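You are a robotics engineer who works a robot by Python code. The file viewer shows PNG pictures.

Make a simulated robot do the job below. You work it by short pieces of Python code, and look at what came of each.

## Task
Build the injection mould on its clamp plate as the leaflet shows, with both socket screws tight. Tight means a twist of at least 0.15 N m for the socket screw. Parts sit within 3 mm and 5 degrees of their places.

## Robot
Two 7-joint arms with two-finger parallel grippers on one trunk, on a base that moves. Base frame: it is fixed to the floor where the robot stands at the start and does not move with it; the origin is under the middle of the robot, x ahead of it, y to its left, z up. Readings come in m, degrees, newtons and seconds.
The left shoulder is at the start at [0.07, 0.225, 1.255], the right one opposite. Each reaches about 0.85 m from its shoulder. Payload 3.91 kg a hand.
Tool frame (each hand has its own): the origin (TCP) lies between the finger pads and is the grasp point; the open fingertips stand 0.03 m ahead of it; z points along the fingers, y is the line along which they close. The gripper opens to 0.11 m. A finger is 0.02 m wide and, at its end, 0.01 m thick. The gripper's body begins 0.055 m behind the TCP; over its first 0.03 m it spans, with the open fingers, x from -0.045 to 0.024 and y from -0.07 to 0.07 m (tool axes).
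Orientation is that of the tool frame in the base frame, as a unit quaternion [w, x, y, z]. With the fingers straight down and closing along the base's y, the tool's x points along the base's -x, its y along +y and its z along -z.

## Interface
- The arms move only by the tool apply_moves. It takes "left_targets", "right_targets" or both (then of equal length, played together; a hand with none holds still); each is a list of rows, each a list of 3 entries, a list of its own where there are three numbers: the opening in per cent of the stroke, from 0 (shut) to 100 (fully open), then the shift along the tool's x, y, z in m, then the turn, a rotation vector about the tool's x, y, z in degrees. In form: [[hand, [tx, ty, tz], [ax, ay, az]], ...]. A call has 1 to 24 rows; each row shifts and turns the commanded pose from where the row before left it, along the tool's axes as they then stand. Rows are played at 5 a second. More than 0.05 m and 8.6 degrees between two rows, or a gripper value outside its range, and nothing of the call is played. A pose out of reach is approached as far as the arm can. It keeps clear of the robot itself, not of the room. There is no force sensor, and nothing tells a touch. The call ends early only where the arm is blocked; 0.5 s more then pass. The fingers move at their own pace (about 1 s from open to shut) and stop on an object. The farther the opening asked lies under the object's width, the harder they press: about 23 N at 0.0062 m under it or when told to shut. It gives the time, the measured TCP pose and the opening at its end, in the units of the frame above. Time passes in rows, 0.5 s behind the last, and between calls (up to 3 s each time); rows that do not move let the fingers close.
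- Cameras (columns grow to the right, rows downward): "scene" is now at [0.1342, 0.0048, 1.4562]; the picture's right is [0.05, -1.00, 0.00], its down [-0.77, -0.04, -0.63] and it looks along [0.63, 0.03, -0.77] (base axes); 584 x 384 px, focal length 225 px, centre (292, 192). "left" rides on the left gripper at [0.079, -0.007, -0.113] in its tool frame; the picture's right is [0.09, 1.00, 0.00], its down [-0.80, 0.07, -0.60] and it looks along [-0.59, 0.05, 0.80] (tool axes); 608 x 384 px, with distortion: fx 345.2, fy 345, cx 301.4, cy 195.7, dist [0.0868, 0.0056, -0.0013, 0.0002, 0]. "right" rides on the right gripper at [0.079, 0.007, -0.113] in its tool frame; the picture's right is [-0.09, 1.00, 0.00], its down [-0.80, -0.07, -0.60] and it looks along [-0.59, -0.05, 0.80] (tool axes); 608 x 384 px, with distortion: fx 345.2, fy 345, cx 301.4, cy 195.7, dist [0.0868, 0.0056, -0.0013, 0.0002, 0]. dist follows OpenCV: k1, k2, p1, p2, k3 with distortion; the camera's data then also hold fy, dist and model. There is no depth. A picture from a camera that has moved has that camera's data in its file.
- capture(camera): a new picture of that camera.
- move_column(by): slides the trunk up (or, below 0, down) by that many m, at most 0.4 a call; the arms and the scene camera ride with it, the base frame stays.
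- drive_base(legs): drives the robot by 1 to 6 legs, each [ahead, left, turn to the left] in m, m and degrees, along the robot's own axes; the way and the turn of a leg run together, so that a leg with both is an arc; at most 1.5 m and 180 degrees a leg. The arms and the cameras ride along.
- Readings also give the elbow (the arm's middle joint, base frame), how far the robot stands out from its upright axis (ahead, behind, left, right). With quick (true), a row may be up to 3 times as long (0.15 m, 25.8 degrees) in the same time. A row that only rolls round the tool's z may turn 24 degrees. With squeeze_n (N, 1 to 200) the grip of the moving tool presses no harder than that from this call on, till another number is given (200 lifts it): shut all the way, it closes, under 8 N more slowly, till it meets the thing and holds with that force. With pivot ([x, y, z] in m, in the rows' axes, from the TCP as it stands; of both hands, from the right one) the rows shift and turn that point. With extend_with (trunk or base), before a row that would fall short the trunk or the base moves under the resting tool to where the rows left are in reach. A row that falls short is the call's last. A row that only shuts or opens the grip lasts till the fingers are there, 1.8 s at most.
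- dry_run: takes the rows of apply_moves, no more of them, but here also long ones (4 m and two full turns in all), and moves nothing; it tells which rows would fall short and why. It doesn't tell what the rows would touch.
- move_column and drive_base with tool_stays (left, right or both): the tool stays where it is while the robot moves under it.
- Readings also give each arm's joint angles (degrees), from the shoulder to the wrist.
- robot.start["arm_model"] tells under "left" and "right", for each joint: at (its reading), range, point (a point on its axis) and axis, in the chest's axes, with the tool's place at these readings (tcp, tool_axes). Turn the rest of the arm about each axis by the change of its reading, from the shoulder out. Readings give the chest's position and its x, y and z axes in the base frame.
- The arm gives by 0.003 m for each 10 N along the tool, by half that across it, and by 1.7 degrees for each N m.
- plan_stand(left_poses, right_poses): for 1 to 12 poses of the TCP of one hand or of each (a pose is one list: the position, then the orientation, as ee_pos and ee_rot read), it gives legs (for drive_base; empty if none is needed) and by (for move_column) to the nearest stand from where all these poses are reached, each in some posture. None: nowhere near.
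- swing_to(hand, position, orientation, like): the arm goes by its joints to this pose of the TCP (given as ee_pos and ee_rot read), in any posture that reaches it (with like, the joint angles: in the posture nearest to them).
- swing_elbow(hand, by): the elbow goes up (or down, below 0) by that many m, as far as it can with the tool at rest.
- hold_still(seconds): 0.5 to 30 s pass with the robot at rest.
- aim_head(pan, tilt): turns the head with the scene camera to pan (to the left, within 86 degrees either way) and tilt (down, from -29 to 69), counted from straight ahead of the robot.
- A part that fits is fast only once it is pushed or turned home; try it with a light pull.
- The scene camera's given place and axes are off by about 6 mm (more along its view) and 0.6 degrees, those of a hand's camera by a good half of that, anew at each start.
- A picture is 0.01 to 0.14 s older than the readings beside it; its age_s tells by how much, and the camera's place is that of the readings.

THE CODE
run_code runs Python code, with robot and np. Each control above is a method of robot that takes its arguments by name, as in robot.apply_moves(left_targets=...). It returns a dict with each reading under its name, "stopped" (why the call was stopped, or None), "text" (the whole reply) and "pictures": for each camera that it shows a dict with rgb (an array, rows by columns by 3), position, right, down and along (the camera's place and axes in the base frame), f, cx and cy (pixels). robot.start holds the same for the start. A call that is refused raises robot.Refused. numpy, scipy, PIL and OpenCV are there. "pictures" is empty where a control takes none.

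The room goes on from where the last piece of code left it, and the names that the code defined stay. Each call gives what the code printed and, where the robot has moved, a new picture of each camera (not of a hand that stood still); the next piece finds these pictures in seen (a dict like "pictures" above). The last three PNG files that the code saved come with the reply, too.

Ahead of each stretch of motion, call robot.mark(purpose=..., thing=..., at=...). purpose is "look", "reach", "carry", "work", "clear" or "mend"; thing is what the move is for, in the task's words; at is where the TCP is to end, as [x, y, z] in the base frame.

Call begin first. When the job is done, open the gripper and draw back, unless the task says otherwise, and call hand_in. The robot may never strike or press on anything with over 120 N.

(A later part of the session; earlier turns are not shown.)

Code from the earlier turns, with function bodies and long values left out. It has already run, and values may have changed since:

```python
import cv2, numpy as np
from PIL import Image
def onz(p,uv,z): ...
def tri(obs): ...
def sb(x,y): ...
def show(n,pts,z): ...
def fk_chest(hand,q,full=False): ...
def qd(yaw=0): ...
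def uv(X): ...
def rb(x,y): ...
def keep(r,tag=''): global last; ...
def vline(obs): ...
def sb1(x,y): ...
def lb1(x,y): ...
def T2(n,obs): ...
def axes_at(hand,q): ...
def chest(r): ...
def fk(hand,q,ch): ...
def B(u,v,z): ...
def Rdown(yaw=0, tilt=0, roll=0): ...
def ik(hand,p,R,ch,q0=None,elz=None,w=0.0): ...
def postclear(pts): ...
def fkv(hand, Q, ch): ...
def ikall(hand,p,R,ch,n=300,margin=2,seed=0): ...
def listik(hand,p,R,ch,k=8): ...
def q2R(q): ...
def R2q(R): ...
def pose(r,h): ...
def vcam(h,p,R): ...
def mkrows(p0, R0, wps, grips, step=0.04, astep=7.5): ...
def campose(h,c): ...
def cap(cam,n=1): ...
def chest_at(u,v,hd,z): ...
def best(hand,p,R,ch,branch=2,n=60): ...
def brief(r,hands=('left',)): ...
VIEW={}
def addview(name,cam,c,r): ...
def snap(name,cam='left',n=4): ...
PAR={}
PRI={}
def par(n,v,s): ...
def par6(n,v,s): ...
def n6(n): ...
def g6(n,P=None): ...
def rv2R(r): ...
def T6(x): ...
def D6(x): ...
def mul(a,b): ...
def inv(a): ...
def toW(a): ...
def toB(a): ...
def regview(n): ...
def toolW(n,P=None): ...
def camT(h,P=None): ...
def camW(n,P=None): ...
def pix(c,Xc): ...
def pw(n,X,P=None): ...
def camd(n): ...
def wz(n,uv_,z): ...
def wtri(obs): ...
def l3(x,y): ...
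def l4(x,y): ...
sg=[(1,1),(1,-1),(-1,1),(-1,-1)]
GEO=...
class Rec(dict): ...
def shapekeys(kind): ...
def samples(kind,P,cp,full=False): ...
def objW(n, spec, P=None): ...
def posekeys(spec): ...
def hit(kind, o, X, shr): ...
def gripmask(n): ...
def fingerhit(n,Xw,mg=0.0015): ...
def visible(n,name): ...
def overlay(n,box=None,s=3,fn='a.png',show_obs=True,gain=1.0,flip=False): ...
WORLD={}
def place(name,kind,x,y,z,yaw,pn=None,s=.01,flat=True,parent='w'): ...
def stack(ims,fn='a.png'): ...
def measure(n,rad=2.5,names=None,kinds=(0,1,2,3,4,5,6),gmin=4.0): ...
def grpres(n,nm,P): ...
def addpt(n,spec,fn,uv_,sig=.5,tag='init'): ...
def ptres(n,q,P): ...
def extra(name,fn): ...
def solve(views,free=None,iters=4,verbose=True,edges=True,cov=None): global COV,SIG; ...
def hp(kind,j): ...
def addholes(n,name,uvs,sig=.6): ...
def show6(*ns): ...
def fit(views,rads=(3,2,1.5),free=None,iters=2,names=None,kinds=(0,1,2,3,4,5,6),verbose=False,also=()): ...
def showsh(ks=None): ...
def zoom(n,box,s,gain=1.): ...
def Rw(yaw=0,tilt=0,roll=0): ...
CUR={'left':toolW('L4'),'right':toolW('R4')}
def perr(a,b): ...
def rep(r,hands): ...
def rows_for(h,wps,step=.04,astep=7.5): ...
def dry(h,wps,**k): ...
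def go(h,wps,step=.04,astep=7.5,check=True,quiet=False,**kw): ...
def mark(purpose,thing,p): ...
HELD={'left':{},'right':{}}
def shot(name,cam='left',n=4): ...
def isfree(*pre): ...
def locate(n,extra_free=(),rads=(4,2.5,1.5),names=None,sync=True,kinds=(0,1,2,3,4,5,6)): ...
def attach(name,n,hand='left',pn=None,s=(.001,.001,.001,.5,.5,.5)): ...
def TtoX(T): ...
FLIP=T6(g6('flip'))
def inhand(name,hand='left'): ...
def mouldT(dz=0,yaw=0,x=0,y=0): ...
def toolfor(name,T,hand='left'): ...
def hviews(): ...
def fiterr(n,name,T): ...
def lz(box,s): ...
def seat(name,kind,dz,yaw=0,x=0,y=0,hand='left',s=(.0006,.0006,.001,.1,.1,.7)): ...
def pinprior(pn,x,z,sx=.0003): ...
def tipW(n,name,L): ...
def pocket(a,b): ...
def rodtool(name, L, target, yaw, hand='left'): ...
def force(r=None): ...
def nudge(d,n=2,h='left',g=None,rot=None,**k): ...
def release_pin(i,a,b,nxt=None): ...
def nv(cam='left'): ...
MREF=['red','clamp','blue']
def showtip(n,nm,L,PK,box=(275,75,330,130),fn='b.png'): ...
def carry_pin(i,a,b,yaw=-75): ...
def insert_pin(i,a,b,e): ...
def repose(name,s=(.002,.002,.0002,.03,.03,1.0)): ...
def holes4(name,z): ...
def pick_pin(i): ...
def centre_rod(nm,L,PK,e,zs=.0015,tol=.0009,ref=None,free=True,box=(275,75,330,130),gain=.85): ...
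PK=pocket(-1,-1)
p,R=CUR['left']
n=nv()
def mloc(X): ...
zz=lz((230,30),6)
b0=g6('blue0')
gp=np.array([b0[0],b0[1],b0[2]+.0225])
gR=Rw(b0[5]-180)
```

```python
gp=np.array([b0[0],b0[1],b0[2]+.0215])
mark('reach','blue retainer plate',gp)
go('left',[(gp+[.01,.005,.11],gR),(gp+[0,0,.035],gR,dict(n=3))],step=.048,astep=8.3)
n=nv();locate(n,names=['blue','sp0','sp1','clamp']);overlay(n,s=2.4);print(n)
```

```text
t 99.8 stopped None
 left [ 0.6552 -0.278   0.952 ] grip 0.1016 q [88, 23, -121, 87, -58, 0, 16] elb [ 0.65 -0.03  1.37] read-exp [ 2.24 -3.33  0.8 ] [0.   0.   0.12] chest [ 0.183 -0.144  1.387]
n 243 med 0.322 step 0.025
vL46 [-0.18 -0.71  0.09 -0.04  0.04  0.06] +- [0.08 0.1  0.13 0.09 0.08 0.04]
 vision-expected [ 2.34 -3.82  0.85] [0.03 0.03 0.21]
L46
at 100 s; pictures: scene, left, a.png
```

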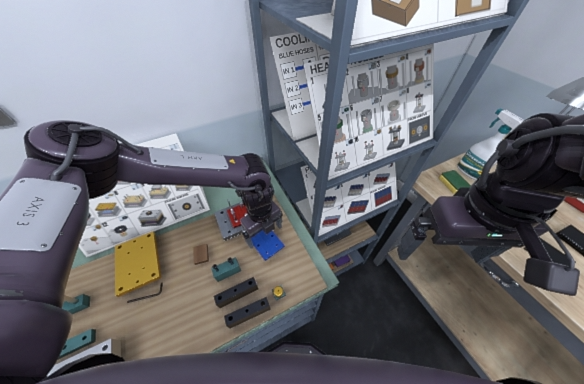

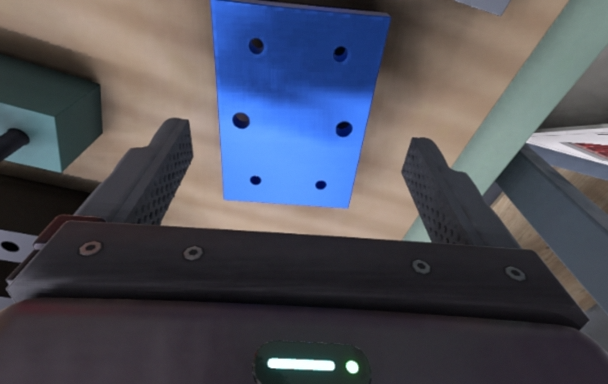

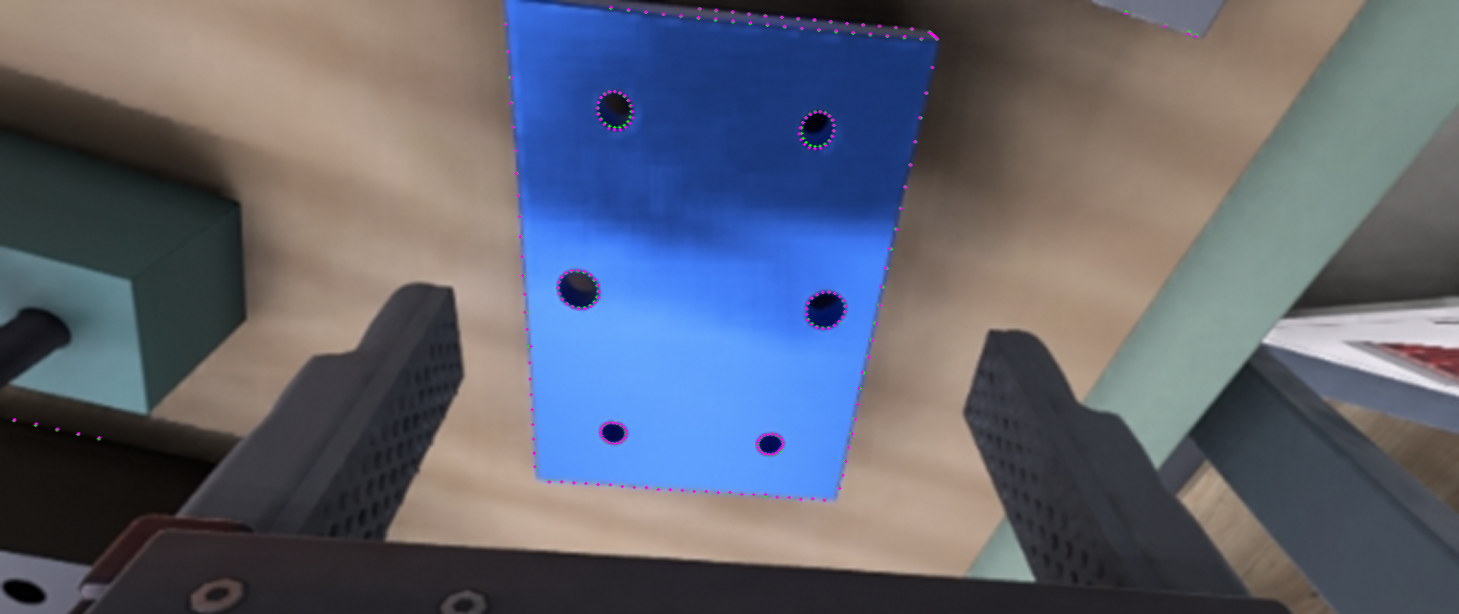

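```python
go('left',[(gp+[-.0003,.0005,.002],gR,dict(n=3))])
n=nv();locate(n,names=['blue','sp0','sp1','clamp'])
go('left',[(gp,gR,dict(n=1)),(gp,gR,dict(g=0))])
attach('blue',n,s=(.002,.002,.002,.5,.5,.5));PAR['blueH.2']+=.002
n=nv();locate(n,('blueH',),names=['blue','sp0','sp1','clamp']);overlay(n,s=2.4)
```

```text
t 100.8 stopped None
 left [ 0.653  -0.272   0.9187] grip 0.1016 q [85, 22, -124, 84, -54, -1, 15] elb [ 0.65 -0.03  1.35] read-exp [0.31 2.17 0.5 ] [0.   0.   0.12] chest [ 0.183 -0.144  1.387]
n 237 med 0.499 step 0.119
vL47 [-0.11 -0.02  0.48 -0.02  0.07  0.09] +- [0.05 0.05 0.1  0.08 0.07 0.04]
 vision-expected [0.23 2.3  1.18] [-0.01  0.07  0.3 ]
t 102.3 stopped None
 left [ 0.6529 -0.2729  0.9153] grip 0.0797 q [85, 22, -124, 84, -54, -2, 14] elb [ 0.65 -0.04  1.35] read-exp [-0.09  1.76 -0.9 ] [-0.08 -0.24 -0.34] chest [ 0.184 -0.144  1.387]
n 155 med 0.675 step 0.309
vL48 [ 0.36 -0.39  0.46 -0.   -0.01  0.02] +- [0.16 0.4  0.47 0.1  0.1  0.09]
blueH [ -0.05   0.81 -21.14  -0.85  -0.22 179.5 ] +- [0.1  0.07 0.23 0.22 0.22 0.09]
 vision-expected [-0.07  0.91 -0.44] [-0.12 -0.26 -0.29]
at 102 s; pictures: scene, left, a.png
```

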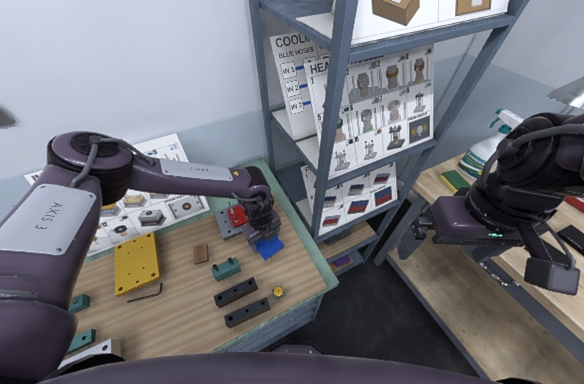

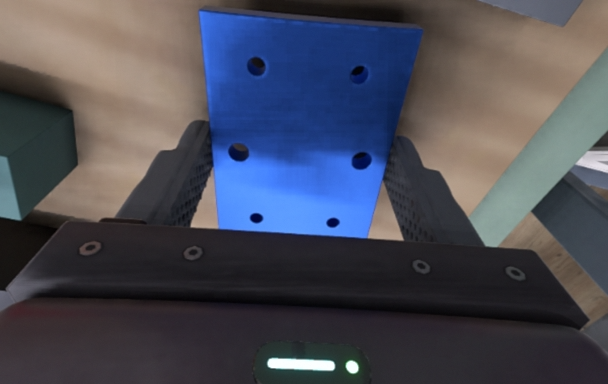

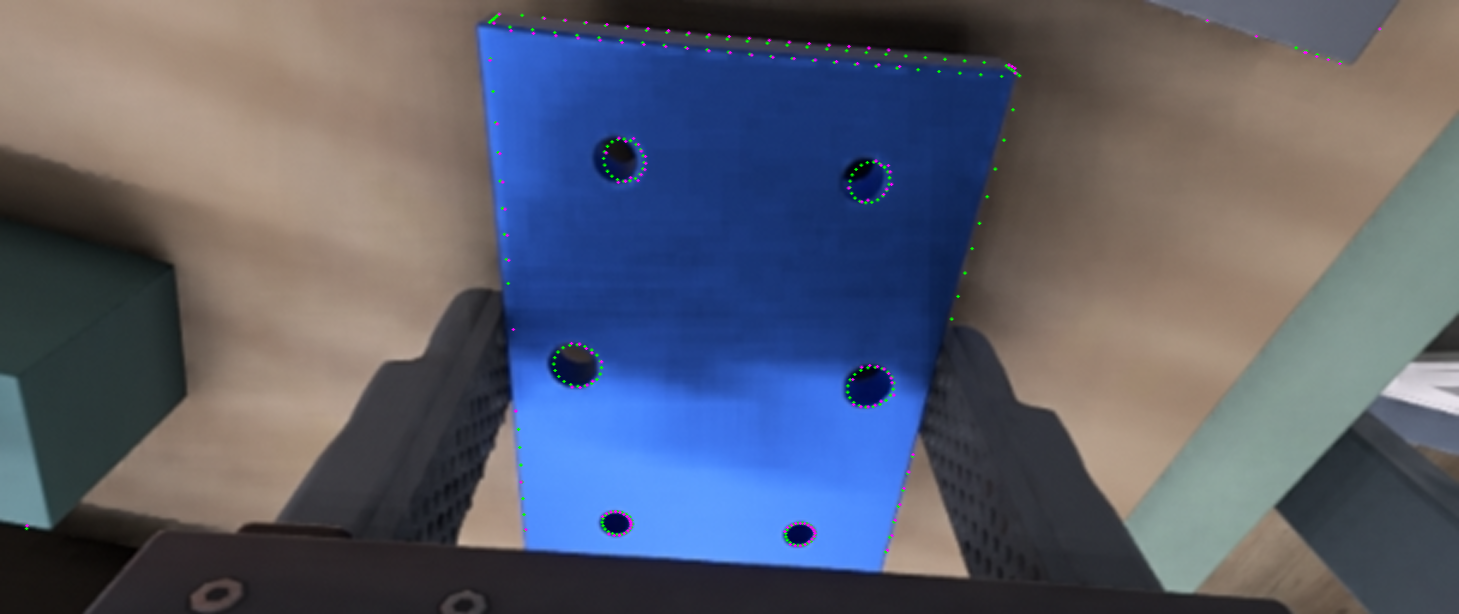

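```python
par6('blueH',[0,0,-.0211,0,0,180],[.002,.0005,.002,.5,.5,.3])
locate(n,('blueH',),names=['blue','sp0','sp1','clamp'],rads=(2.5,2,1.5))
Tb=mouldT(.022,0)
Tf=toolfor('blue',Tb);print(Tf[0],TtoX(mul(Tf,FLIP))[3:])
p,R=CUR['left'];mark('carry','blue retainer plate',Tf[0])
go('left',[(p+[0,0,.02],R,dict(n=2)),(p+[0,0,.11],rv2R([0,0,.3])@R),(np.array([.745,-.215,1.03]),Tf[1])],step=.045,astep=8.3)
n=nv();locate(n,('blueH',),names=['blue','clamp','red']);overlay(n,s=2.4);print(n)
```

```text
n 222 med 0.54 step 0.059
vL48 [ 0.36 -0.39  0.46 -0.   -0.01  0.02] +- [0.16 0.4  0.47 0.1  0.1  0.09]
blueH [ -0.32  -0.02 -20.51  -0.33  -0.05 180.18] +- [0.06 0.04 0.12 0.17 0.12 0.05]
 vision-expected [-0.07  0.91 -0.43] [-0.12 -0.26 -0.29]
[ 0.7876 -0.2506  0.9351] [np.float64(0.0593175639746123), np.float64(-0.36129134357514814), np.float64(-90.56259952633488)]
t 105.4 stopped None
 left [ 0.7444 -0.2151  1.03  ] grip 0.0797 q [91, 38, -109, 85, -72, 2, 76] elb [0.65 0.05 1.38] read-exp [-0.64 -0.13  0.  ] [-0.2   0.03 -0.35] chest [ 0.184 -0.143  1.389]
n 279 med 0.265 step 0.003
vL49 [ 0.47  0.43 -0.16  0.01 -0.03 -0.01] +- [0.24 0.22 0.32 0.08 0.09 0.07]
blueH [ -0.44  -0.1  -20.49  -0.11   0.02 180.27] +- [0.05 0.04 0.11 0.17 0.12 0.05]
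 vision-expected [ 0.52  0.28 -0.21] [-0.18  0.04 -0.34]
L49
at 105 s; pictures: scene, left, a.png
```

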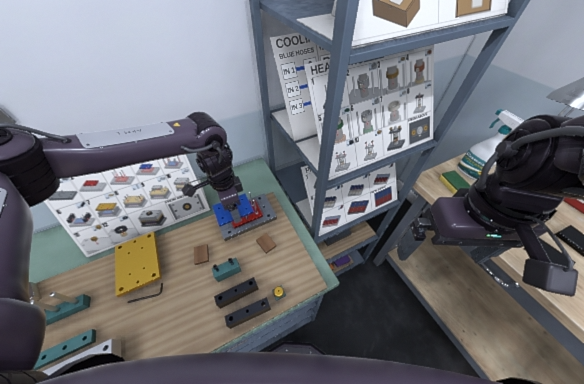

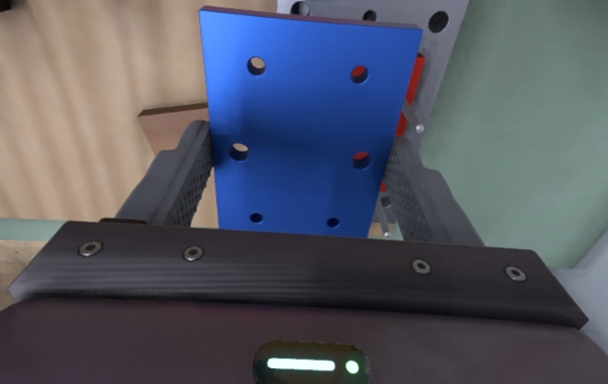

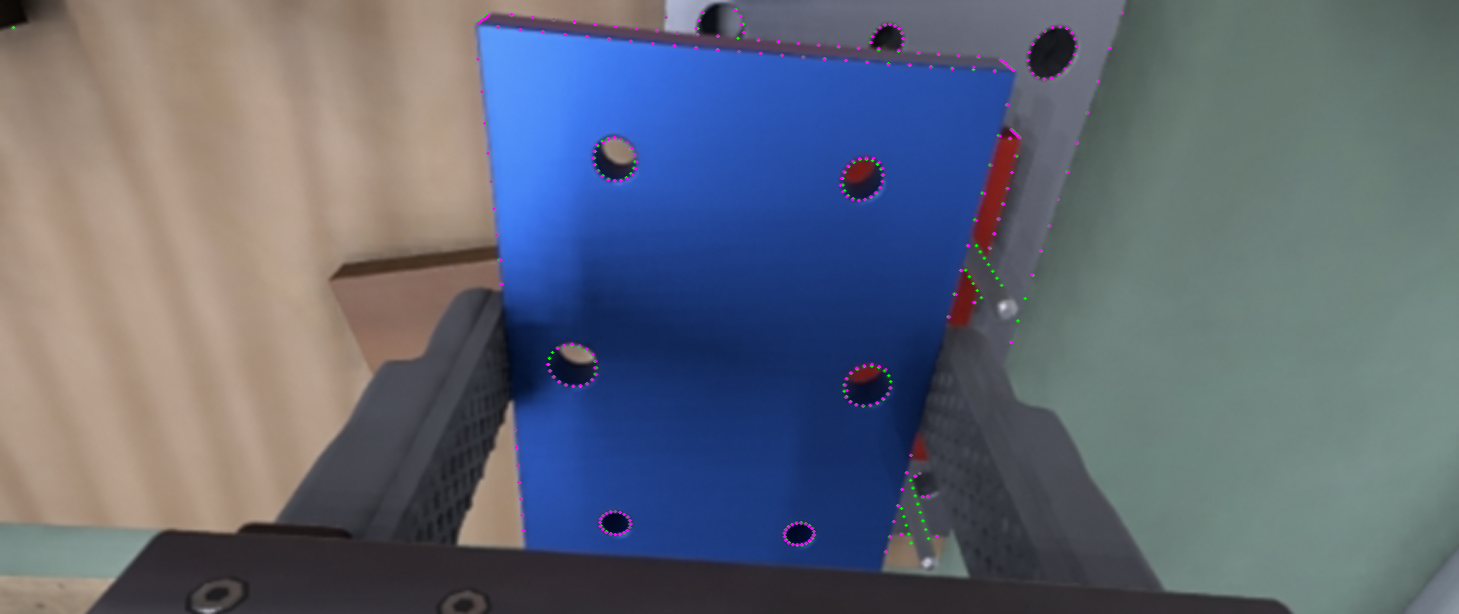

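```python
_samples0=samples
def samples(kind,P,cp,full=False):
    G=GEO[kind](P)
    if G[0][0]!='line': return _samples0(kind,P,cp,full)
    X=[];T=[];K=[];I=[]
    for j,g in enumerate(G):
        a,b=np.array(g[1],float),np.array(g[2],float);t=np.linspace(0,1,g[3])[:,None];X.append(a+(b-a)*t)
        T.append(np.tile((b-a)/np.linalg.norm(b-a),(g[3],1)));K.append(np.full(g[3],1));I.append(np.full(g[3],j))
    return (np.vstack(X),np.vstack(T),np.concatenate(K),np.concatenate(I)) if full else np.vstack(X)
c24=lz((0,0),2.4)
X=wz('L49',[c24(331,278),c24(497,258),c24(370,372)],.8847);Ti=inv(T6(g6('blue0')));print((X@Ti[1].T+Ti[0])*1e3)
print(wz('L49',[c24(20,524),c24(230,531),c24(942,540),c24(940,565)],.8713),wz('L22',lz((180,0),5)(668,941),.8713),wz('L18',[(0,104),(250,182)],.8713),wz('L4',[(298,165),(455,118)],.8713))
```

```text
[[-28.5541  22.069   -9.9885]
 [ 26.7938  22.2825 -10.0033]
 [-30.1073 -13.1656  -9.9974]]
[[ 0.4709 -0.3849  0.8713]
 [ 0.5492 -0.3844  0.8713]
 [ 0.8537 -0.3708  0.8713]
 [ 0.8561 -0.3857  0.8713]] [ 0.8542 -0.3875  0.8713] [[ 0.6059 -0.3864  0.8713]
 [ 0.7905 -0.3899  0.8713]] [[ 0.8578 -0.1521  0.8713]
 [ 0.8617  0.0314  0.8713]]
at 105 s; pictures: none, as the robot has not moved
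```

```python
par('qL',.056,.003);par('qW',.044,.002);par('qT',.0135,.001)
GEO['riser']=lambda P:[('box',P['qL'],P['qW'],P['qT'])]
b0=g6('blue0');place('riserB','riser',b0[0],b0[1],b0[2]-.010,b0[5],s=.001);PRI['riserB0.2']=(b0[2]-.010,.0003);PRI['riserB0.5']=(b0[5],.5)
par('wa',0,.003)
GEO['board']=lambda P:[('line',(-.01,0,0),(-.42,0,0),50),('line',(0,.008,0),(P['wa'],.6,0),60)]
place('board','board',.8545,-.3865,.8713,-.25,s=.003);PRI['board0.2']=(.8713,.0005)
VS=['L4','L18','L19','L22','L25','L26','L45','L46','L47','L48','L49','L14','L8','L9','R1','R3']
for n in VS: VIEW[n]['objs']['board']=WORLD['board']
VIEW['L49']['objs']['riserB']=WORLD['riserB']
fit(VS,(5,3,2,1.5),isfree('board0','wa','riserB0','qL','qW','qT'),names=['board','riserB']);show6('board0','riserB0');showsh(['qL','qW','qT','wa'])
for n in VS:
    o=VIEW[n]['obs'].get('board')
    if o: r_=grpres(n,'board',PAR)*o['s'];print(n,[(int((o['I']==k).sum()),float(np.round(np.median(r_[o['I']==k]),2))) for k in np.unique(o['I'])],end='; ')
Tf=toolfor('blue',Tb)
go('left',[(Tf[0]+[0,0,.083],Tf[1],dict(n=3))])
BREF=['clamp','red','riserB','board']
n=nv();locate(n,names=BREF);overlay(n,s=2.4);fiterr(n,'blue',Tb)
```

```text
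n 6433 med 0.25 step 0.523
board0 [ 853.21 -388.79  870.15    0.     -0.01   -0.62] +- [0.87 0.18 0.17 0.03 0.03 0.05]
riserB0 [ 652.46 -274.9   884.73   -0.      0.     11.83] +- [0.83 0.72 0.3  0.03 0.03 0.28]
{'qL': 58.61, 'qW': 43.8, 'qT': 13.22, 'wa': 3.49}
L4 [(12, -0.25), (22, 0.15)]; L18 [(20, -0.04)]; L19 [(18, -0.03)]; L22 [(24, -0.13), (1, -2.84)]; L25 [(20, -0.06)]; L26 [(19, -0.11)]; L45 [(1, -0.18)]; L46 [(12, 0.58)]; L47 [(9, 0.26)]; L48 [(9, 0.47)]; L49 [(1, -0.29), (1, -3.4)]; L14 [(2, -1.97)]; L8 []; R1 [(36, -0.21)]; R3 [(45, 0.08)]; t 106.6 stopped None
 left [ 0.7864 -0.2508  1.0169] grip 0.0797 q [88, 28, -109, 66, -71, 6, 69] elb [ 0.65 -0.01  1.38] read-exp [-1.3  -0.08 -1.21] [0.16 0.31 0.23] chest [ 0.185 -0.143  1.389]
n 185 med 0.359 step 0.074
vL50 [-1.22 -0.54  0.38 -0.03 -0.01  0.05] +- [0.23 0.19 0.32 0.09 0.08 0.05]
 vision-expected [-2.21 -0.34 -0.81] [0.07 0.25 0.28]
blue part-target mm/deg [-2.3  -0.31 82.19] [0.07 0.25 0.28]
at 107 s; pictures: scene, left, a.png
```

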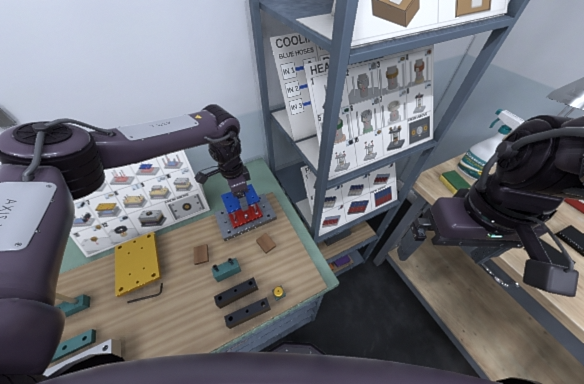

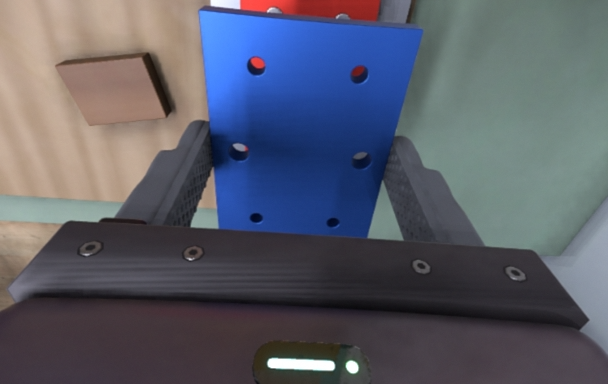

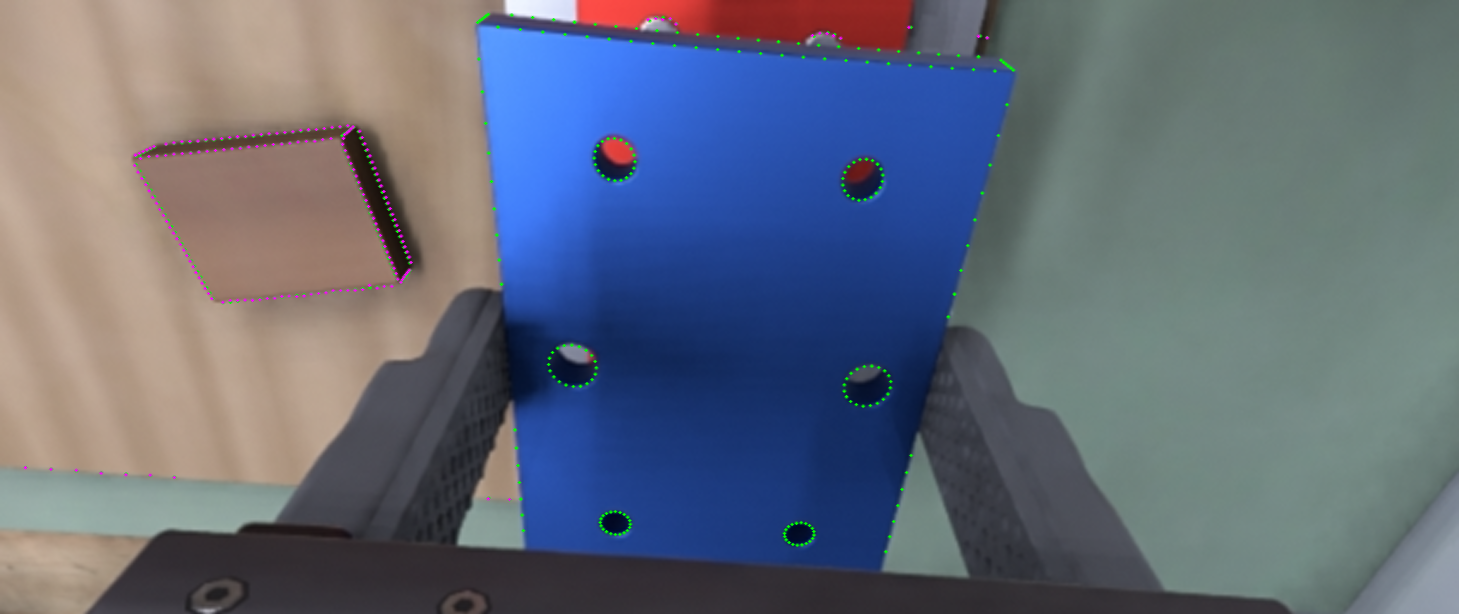

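```python
GEO['redE']=lambda P:[('line',(-.053,s*P['rW']/2,0),(.053,s*P['rW']/2,0),70) for s in(1,-1)]
GEO['clampE']=lambda P:[('line',(-.098,s*P['cW']/2,0),(.098,s*P['cW']/2,0),120) for s in(1,-1)]
WORLD['redE']=('redE',)+WORLD['red'][1:];WORLD['clampE']=('clampE',)+WORLD['clamp'][1:]
for k in('redE','clampE'): VIEW['L50']['objs'][k]=WORLD[k]
BREF=['clamp','red','riserB','board','redE','clampE']
fit(['L49','L50'],(2.5,1.5,1.2),isfree('vL49','vL50','riserB0','qL','qW','qT','blueH'),names=BREF+['blue']);show6('vL49','vL50','riserB0','blueH');showsh(['qL','qW','qT'])
CUR['left']=toolW('L50');fiterr('L50','blue',Tb)
Tt=mul(objW('L50',WORLD['red']),T6([0,0,.010,0,0,180]));Tt=(Tt[0],mouldT(0,.2)[1]);print(perr(Tt,Tb))
def servo(name,Tt,dz,ref,n_=2,gain=1.,hand='left',fn='a.png',box=None,s=2.4,rot=True):
    Tf=toolfor(name,Tt,hand);p,R=CUR[hand];q=Tf[0]+[0,0,dz];q[:2]=p[:2]+gain*(q[:2]-p[:2])
    go(hand,[(q,Tf[1] if rot else R,dict(n=n_))],quiet=True)
    n=nv(hand);locate(n,(HELD[hand][name][1],),names=ref+[name],rads=(3,1.5,1.2));fiterr(n,name,Tt);print('chest',force());overlay(n,box,s=s,fn=fn);return n
n=servo('blue',Tt,.0765,BREF,n_=3)
Image.fromarray(zoom(n,(235,50,385,95),9,1.3)).save('b.png')
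```

```text
n 753 med 0.203 step 0.004
vL49 [ 0.42  0.4  -0.33  0.02 -0.07 -0.02] +- [0.21 0.21 0.26 0.08 0.08 0.06]
vL50 [-0.36 -0.35  0.04 -0.06  0.08  0.02] +- [0.22 0.19 0.32 0.09 0.08 0.06]
riserB0 [ 653.02 -274.67  884.7     0.      0.     11.83] +- [0.25 0.21 0.29 0.03 0.03 0.16]
blueH [ -0.44  -0.11 -20.51  -0.1   -0.   180.27] +- [0.03 0.03 0.08 0.12 0.08 0.03]
{'qL': 59.44, 'qW': 43.7, 'qT': 13.56}
blue part-target mm/deg [-1.48 -0.13 81.83] [0.02 0.34 0.25]
(array([-0.27,  0.24, -0.1 ]), array([-0. , -0. ,  0.2]))
n 401 med 0.2 step 0.002
vL51 [-0.33  0.69  0.09 -0.02  0.09  0.03] +- [0.2  0.19 0.22 0.08 0.08 0.05]
blueH [ -0.44  -0.1  -20.54  -0.09  -0.07 180.27] +- [0.05 0.04 0.11 0.16 0.12 0.05]
 vision-expected [ 0.93 -0.63 -0.65] [-0.04 -0.06  0.09]
blue part-target mm/deg [ 0.95 -0.64 75.82] [-0.1  -0.06  0.08]
chest [ 0.1855 -0.1433  1.3887]
at 108 s; pictures: scene, left, a.png, b.png
```

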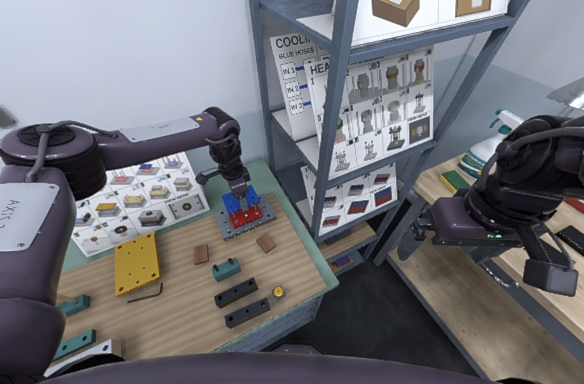

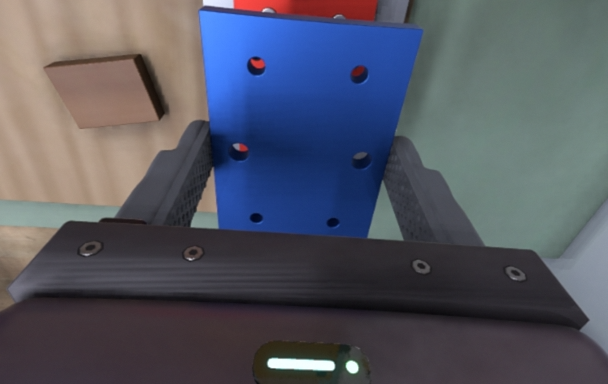

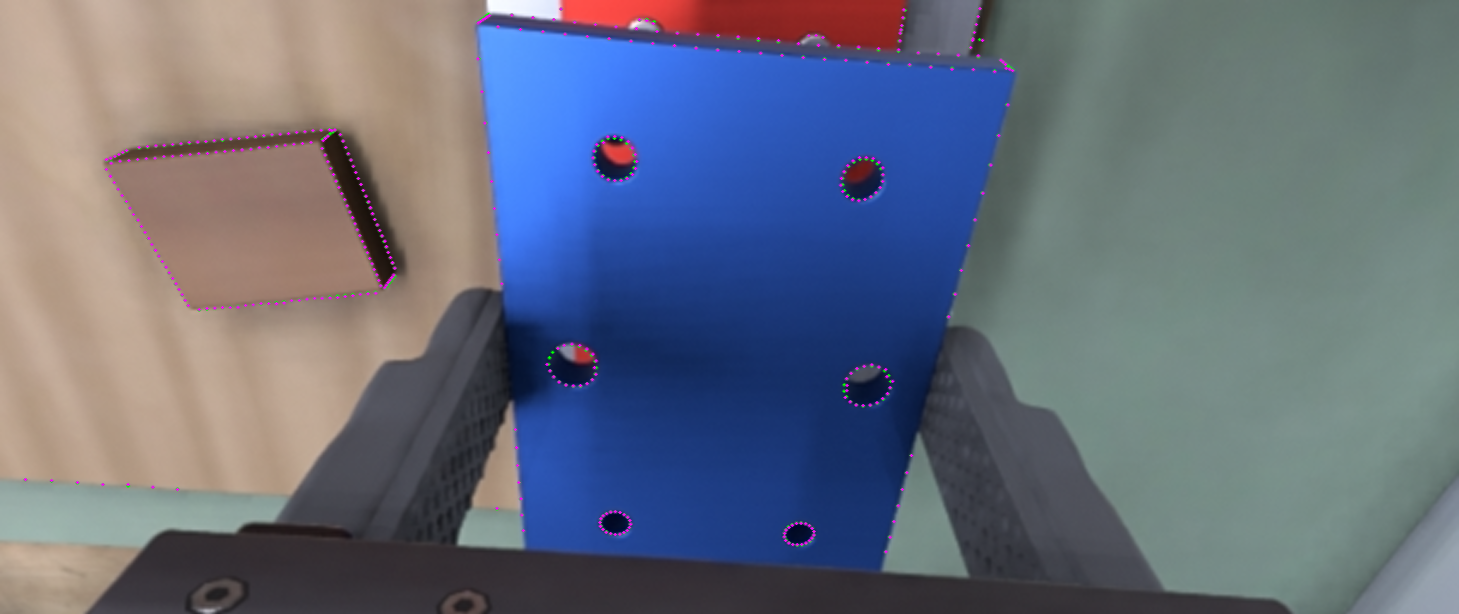

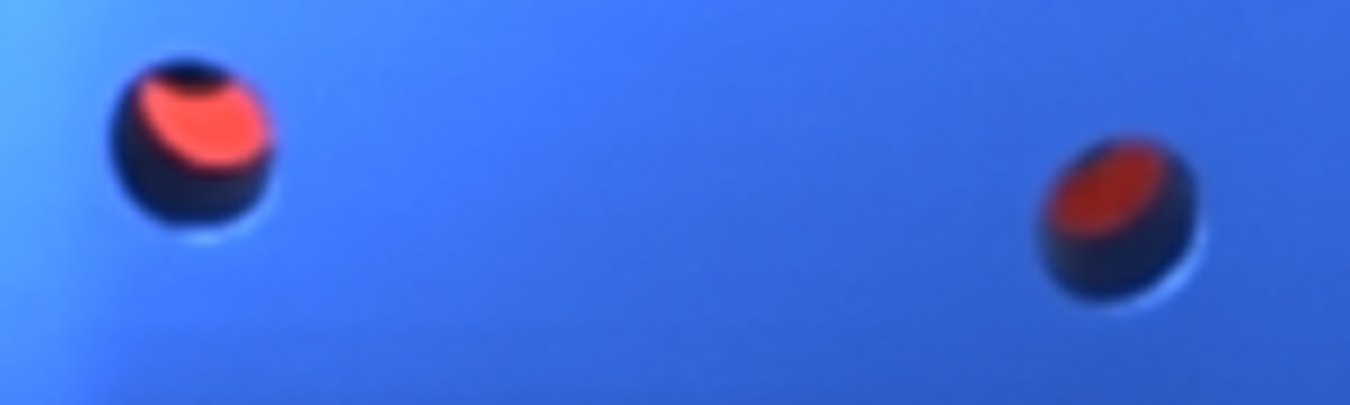

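```python
BIAS=np.array([-.0006,.00035,0])
def sh(T,d): return (T[0]+np.array(d),T[1])
def servo(name,Tt,dz,ref,n_=2,bias=0.,hand='left',fn='a.png',box=None,s=2.4,pre=None):
    Tf=toolfor(name,Tt,hand);p,R=CUR[hand];q=Tf[0]+[0,0,dz]+BIAS*bias;w=[]
    if pre is not None: w.append((q+[0,0,pre-dz],Tf[1],dict(n=1)))
    go(hand,w+[(q,Tf[1],dict(n=n_))],quiet=True)
    n=nv(hand);locate(n,(HELD[hand][name][1],),names=ref+[name],rads=(3,1.5,1.2));fiterr(n,name,Tt);print('chest',force());overlay(n,box,s=s,fn=fn);return n
n=servo('blue',Tt,.0725,BREF,n_=2,bias=.7,pre=.075,fn=None)
Image.fromarray(zoom(n,(235,50,385,95),9,1.3)).save('b.png')
```

```text
n 398 med 0.193 step 0.007
vL52 [ 0.01  0.16  0.66 -0.07  0.11  0.05] +- [0.2  0.2  0.22 0.09 0.08 0.05]
blueH [ -0.43  -0.12 -20.55  -0.04  -0.05 180.28] +- [0.05 0.04 0.11 0.16 0.12 0.05]
 vision-expected [ 0.58 -0.61  0.44] [-0.19 -0.1   0.12]
blue part-target mm/deg [ 0.18 -0.43 72.93] [-0.17 -0.14  0.13]
chest [ 0.1855 -0.1433  1.3887]
at 109 s; pictures: scene, left, b.png
```

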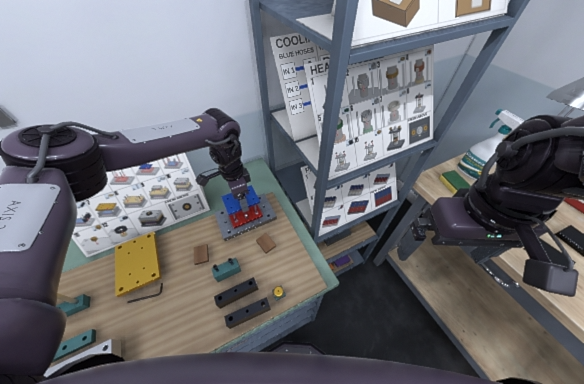

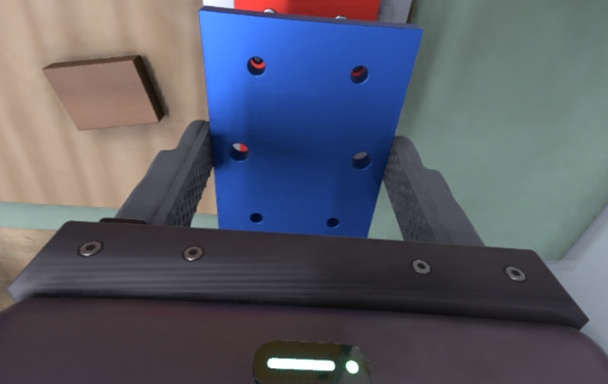

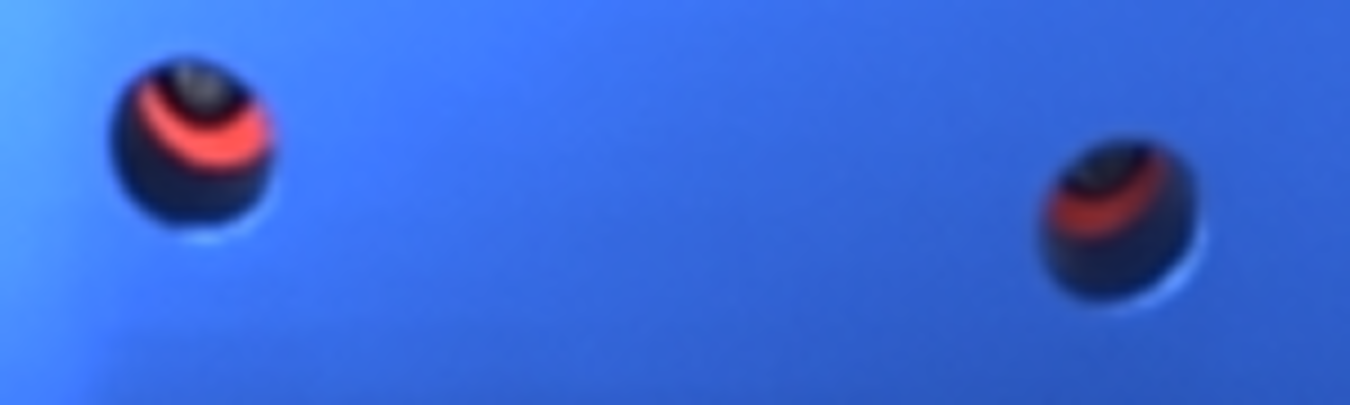

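```python
nudge([-.0003,.0007,-.005],n=4,quiet=True)
def look(name,Tt,ref,hand='left'):
    n=nv(hand);locate(n,(HELD[hand][name][1],),names=ref+[name],rads=(3,1.5,1.2));fiterr(n,name,Tt);print('chest',force());return n
n=look('blue',Tt,BREF)
Image.fromarray(zoom(n,(200,40,420,240),5,1.3)).save('b.png')
```

```text
n 390 med 0.204 step 0.008
vL53 [ 0.24  0.3   0.25 -0.04  0.08  0.01] +- [0.2  0.26 0.24 0.08 0.08 0.07]
blueH [ -0.43  -0.11 -20.51  -0.05  -0.02 180.25] +- [0.05 0.04 0.11 0.17 0.12 0.05]
 vision-expected [-0.19 -1.08  0.79] [ 0.02 -0.05 -0.05]
blue part-target mm/deg [-0.28 -0.81 68.76] [-0.12 -0.18  0.05]
chest [ 0.1856 -0.1433  1.3887]
at 110 s; pictures: scene, left, b.png
```

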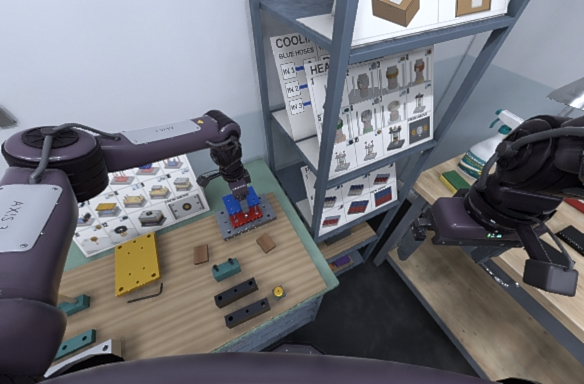

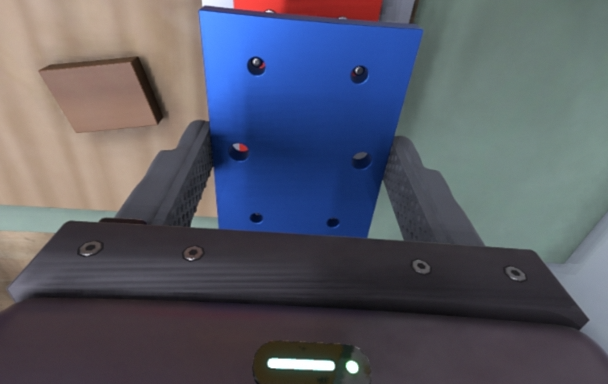

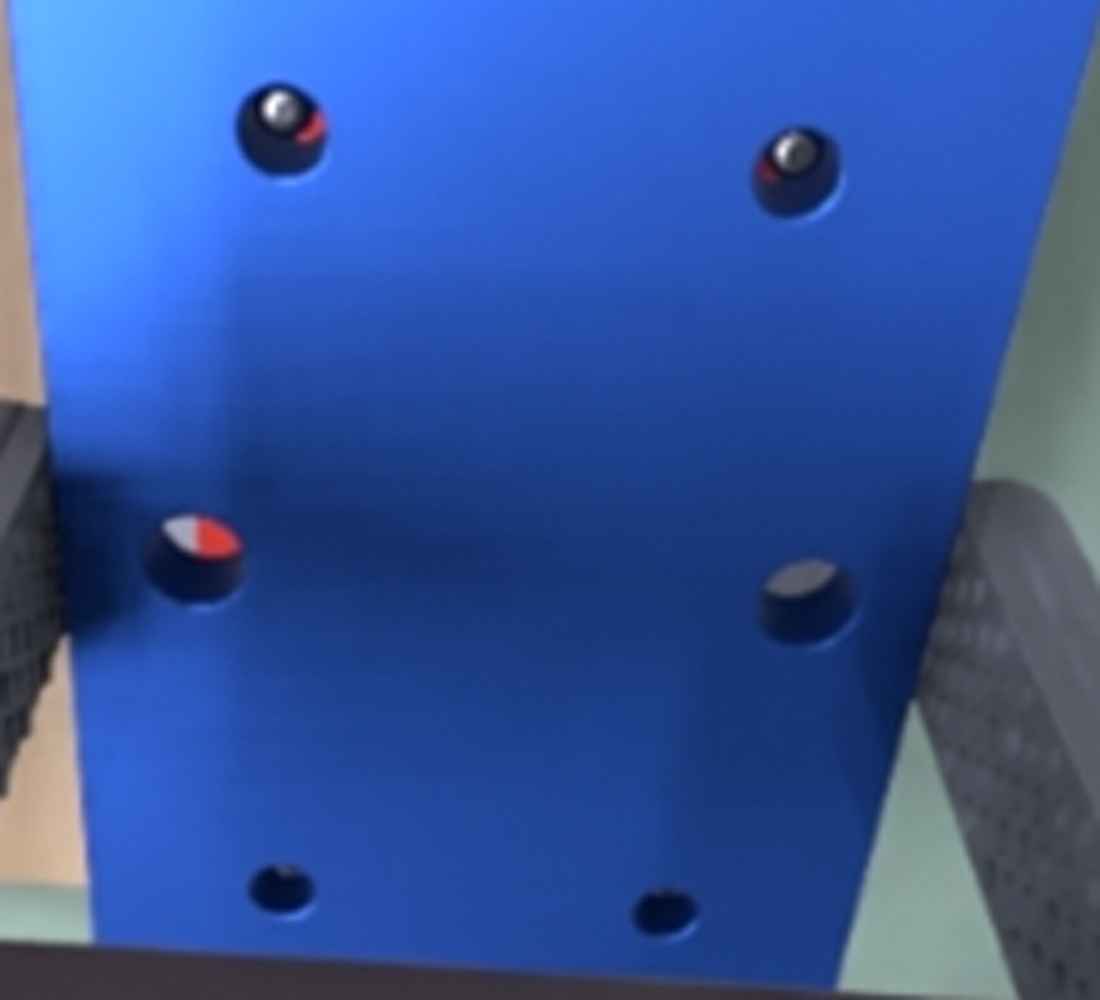

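```python
n=servo('blue',Tt,.0255,BREF,n_=7,bias=.5,fn='a.png')
```

```text
n 480 med 0.191 step 0.003
vL54 [-0.45  0.16 -0.66  0.07  0.02 -0.05] +- [0.1  0.11 0.09 0.08 0.06 0.03]
blueH [ -0.47  -0.05 -20.58  -0.09  -0.17 180.26] +- [0.05 0.04 0.11 0.21 0.15 0.06]
 vision-expected [-0.08  0.89 -0.36] [ 0.41 -0.08 -0.42]
blue part-target mm/deg [-0.29  1.25 25.08] [ 0.27 -0.04 -0.4 ]
chest [ 0.1851 -0.1428  1.3861]
at 111 s; pictures: scene, left, a.png
```

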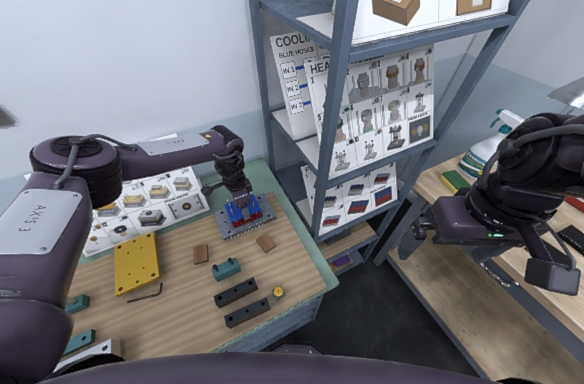

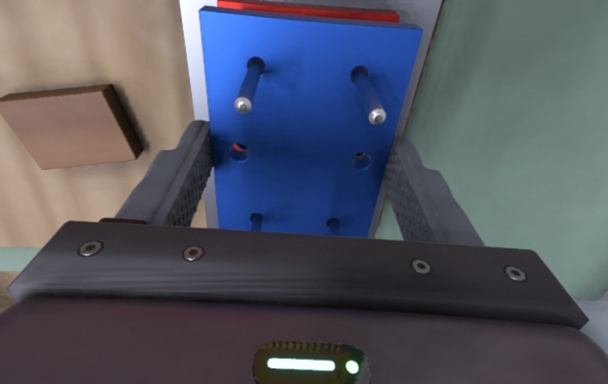

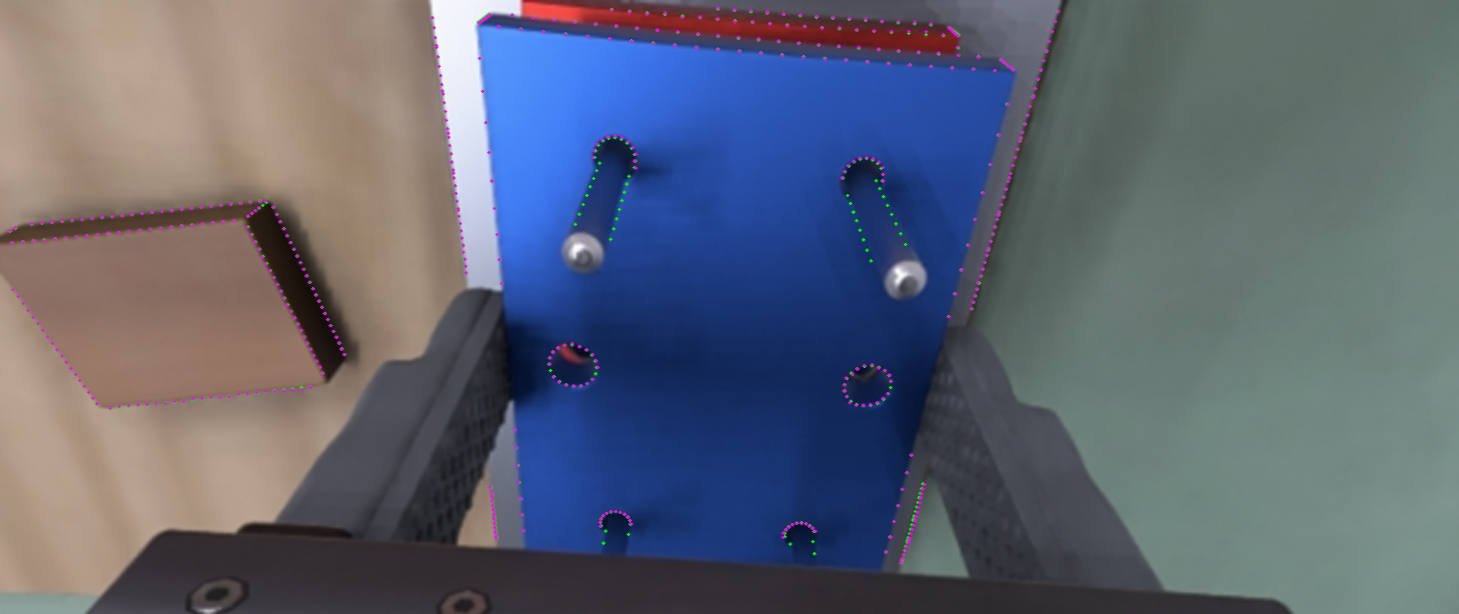

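```python
n=servo('blue',Tt,.016,BREF,n_=4,bias=.6,pre=.0245,fn=None)
e=objW(n,VIEW[n]['objs']['blue'])[0]-Tt[0]
if e[2]<.0185: n=servo('blue',Tt,-.0015,BREF,n_=5,bias=.3,fn='a.png')
```

```text
n 453 med 0.227 step 0.043
vL55 [ 0.62  0.27 -0.1   0.06  0.04 -0.05] +- [0.09 0.1  0.09 0.08 0.06 0.03]
blueH [ -0.45  -0.08 -20.63  -0.03  -0.17 180.29] +- [0.05 0.05 0.12 0.21 0.15 0.06]
 vision-expected [ 0.23 -0.12  0.56] [-0.27  0.04 -0.02]
blue part-target mm/deg [-0.17 -0.02 16.51] [-0.27 -0.03  0.01]
chest [ 0.185  -0.143   1.3861]
n 349 med 0.151 step 0.011
vL56 [ 0.02 -0.6   0.66 -0.06 -0.03  0.04] +- [0.08 0.1  0.09 0.08 0.06 0.04]
blueH [ -0.39  -0.2  -20.79   0.34  -0.28 180.31] +- [0.06 0.06 0.15 0.28 0.17 0.07]
 vision-expected [-0.04 -0.05  2.5 ] [ 0.07 -0.13  0.02]
blue part-target mm/deg [-0.29  0.02  0.84] [-0.05 -0.5   0.04]
chest [ 0.1853 -0.1431  1.3868]
at 114 s; pictures: scene, left, a.png
```

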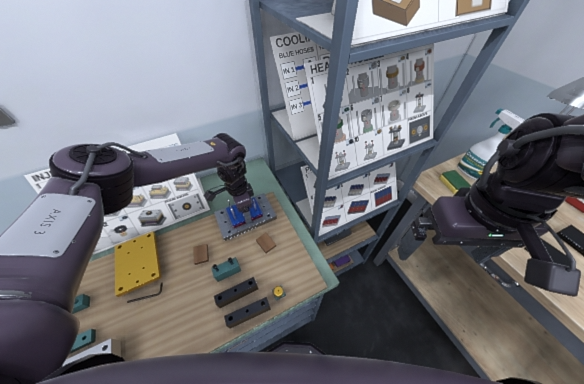

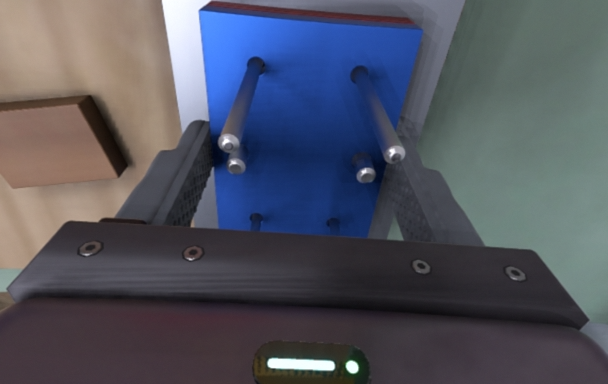

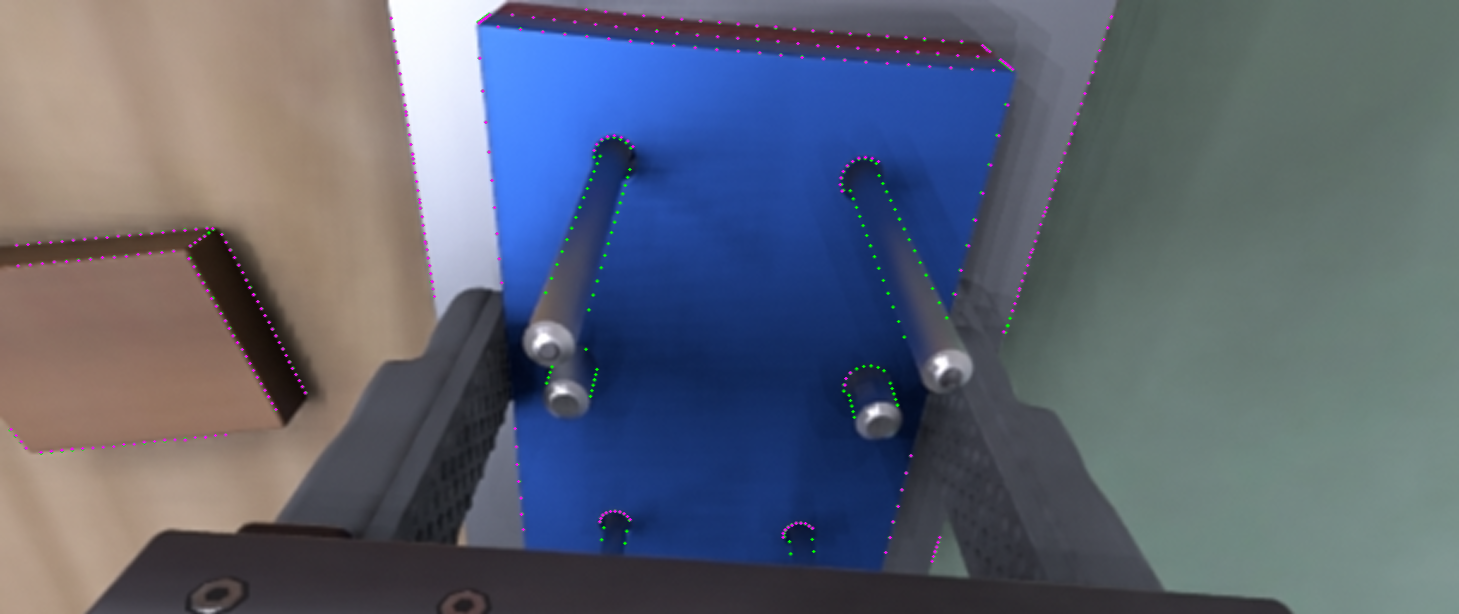

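```python
p,R=CUR['left'];mark('clear','blue retainer plate',p+[0,.03,.1])
go('left',[(p,R,dict(g=90,n=2)),(p+[0,0,.08],R,dict(n=3)),(p+[0,.04,.1],R,dict(g=40))],quiet=True)
seat('blue','blue',.022,0);WORLD.pop('redE');WORLD.pop('clampE')
MREF=['red','clamp','blue','riserB','board']
n=nv();locate(n,('blueM',),names=MREF);overlay(n,s=2.4)
PILS=holes4('Hold',.983)
def chole(a,b): return mouldT(0,0,a*.074,b*.045)[0]
for a,b in sg: print(a,b,chole(a,b))
dry('left',[(PILS[0]+[0,0,.05],Rw(0)),(PILS[0],Rw(0)),(PILS[0]+[0,0,.065],Rw(0)),(np.array([.72,-.3,1.047]),Rw(-75)),(chole(-1,-1)+[0,0,.15],Rw(-75)),(chole(-1,-1)+[0,0,.085],Rw(-75))],step=.5,astep=90)
dry('left',[(PILS[3]+[0,0,.05],Rw(0)),(PILS[3],Rw(0)),(PILS[3]+[0,0,.065],Rw(0))],step=.5,astep=90)
```

```text
n 495 med 0.181 step 0.003
vL57 [ 0.46  0.32  0.76 -0.05 -0.05 -0.04] +- [0.16 0.16 0.18 0.07 0.06 0.03]
blueM [ 0.3   0.31 21.97 -0.    0.02  0.16] +- [0.14 0.09 0.32 0.1  0.09 0.1 ]
 vision-expected [-0.8   1.26 -3.35] [ 0.12  0.11 -0.02]
1 1 [ 0.7432 -0.176   0.8926]
1 -1 [ 0.8332 -0.1766  0.8927]
-1 1 [ 0.7422 -0.324   0.8926]
-1 -1 [ 0.8322 -0.3246  0.8926]
8 rows: every row is in reach
4 rows: every row is in reach
at 117 s; pictures: scene, left, a.png
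```

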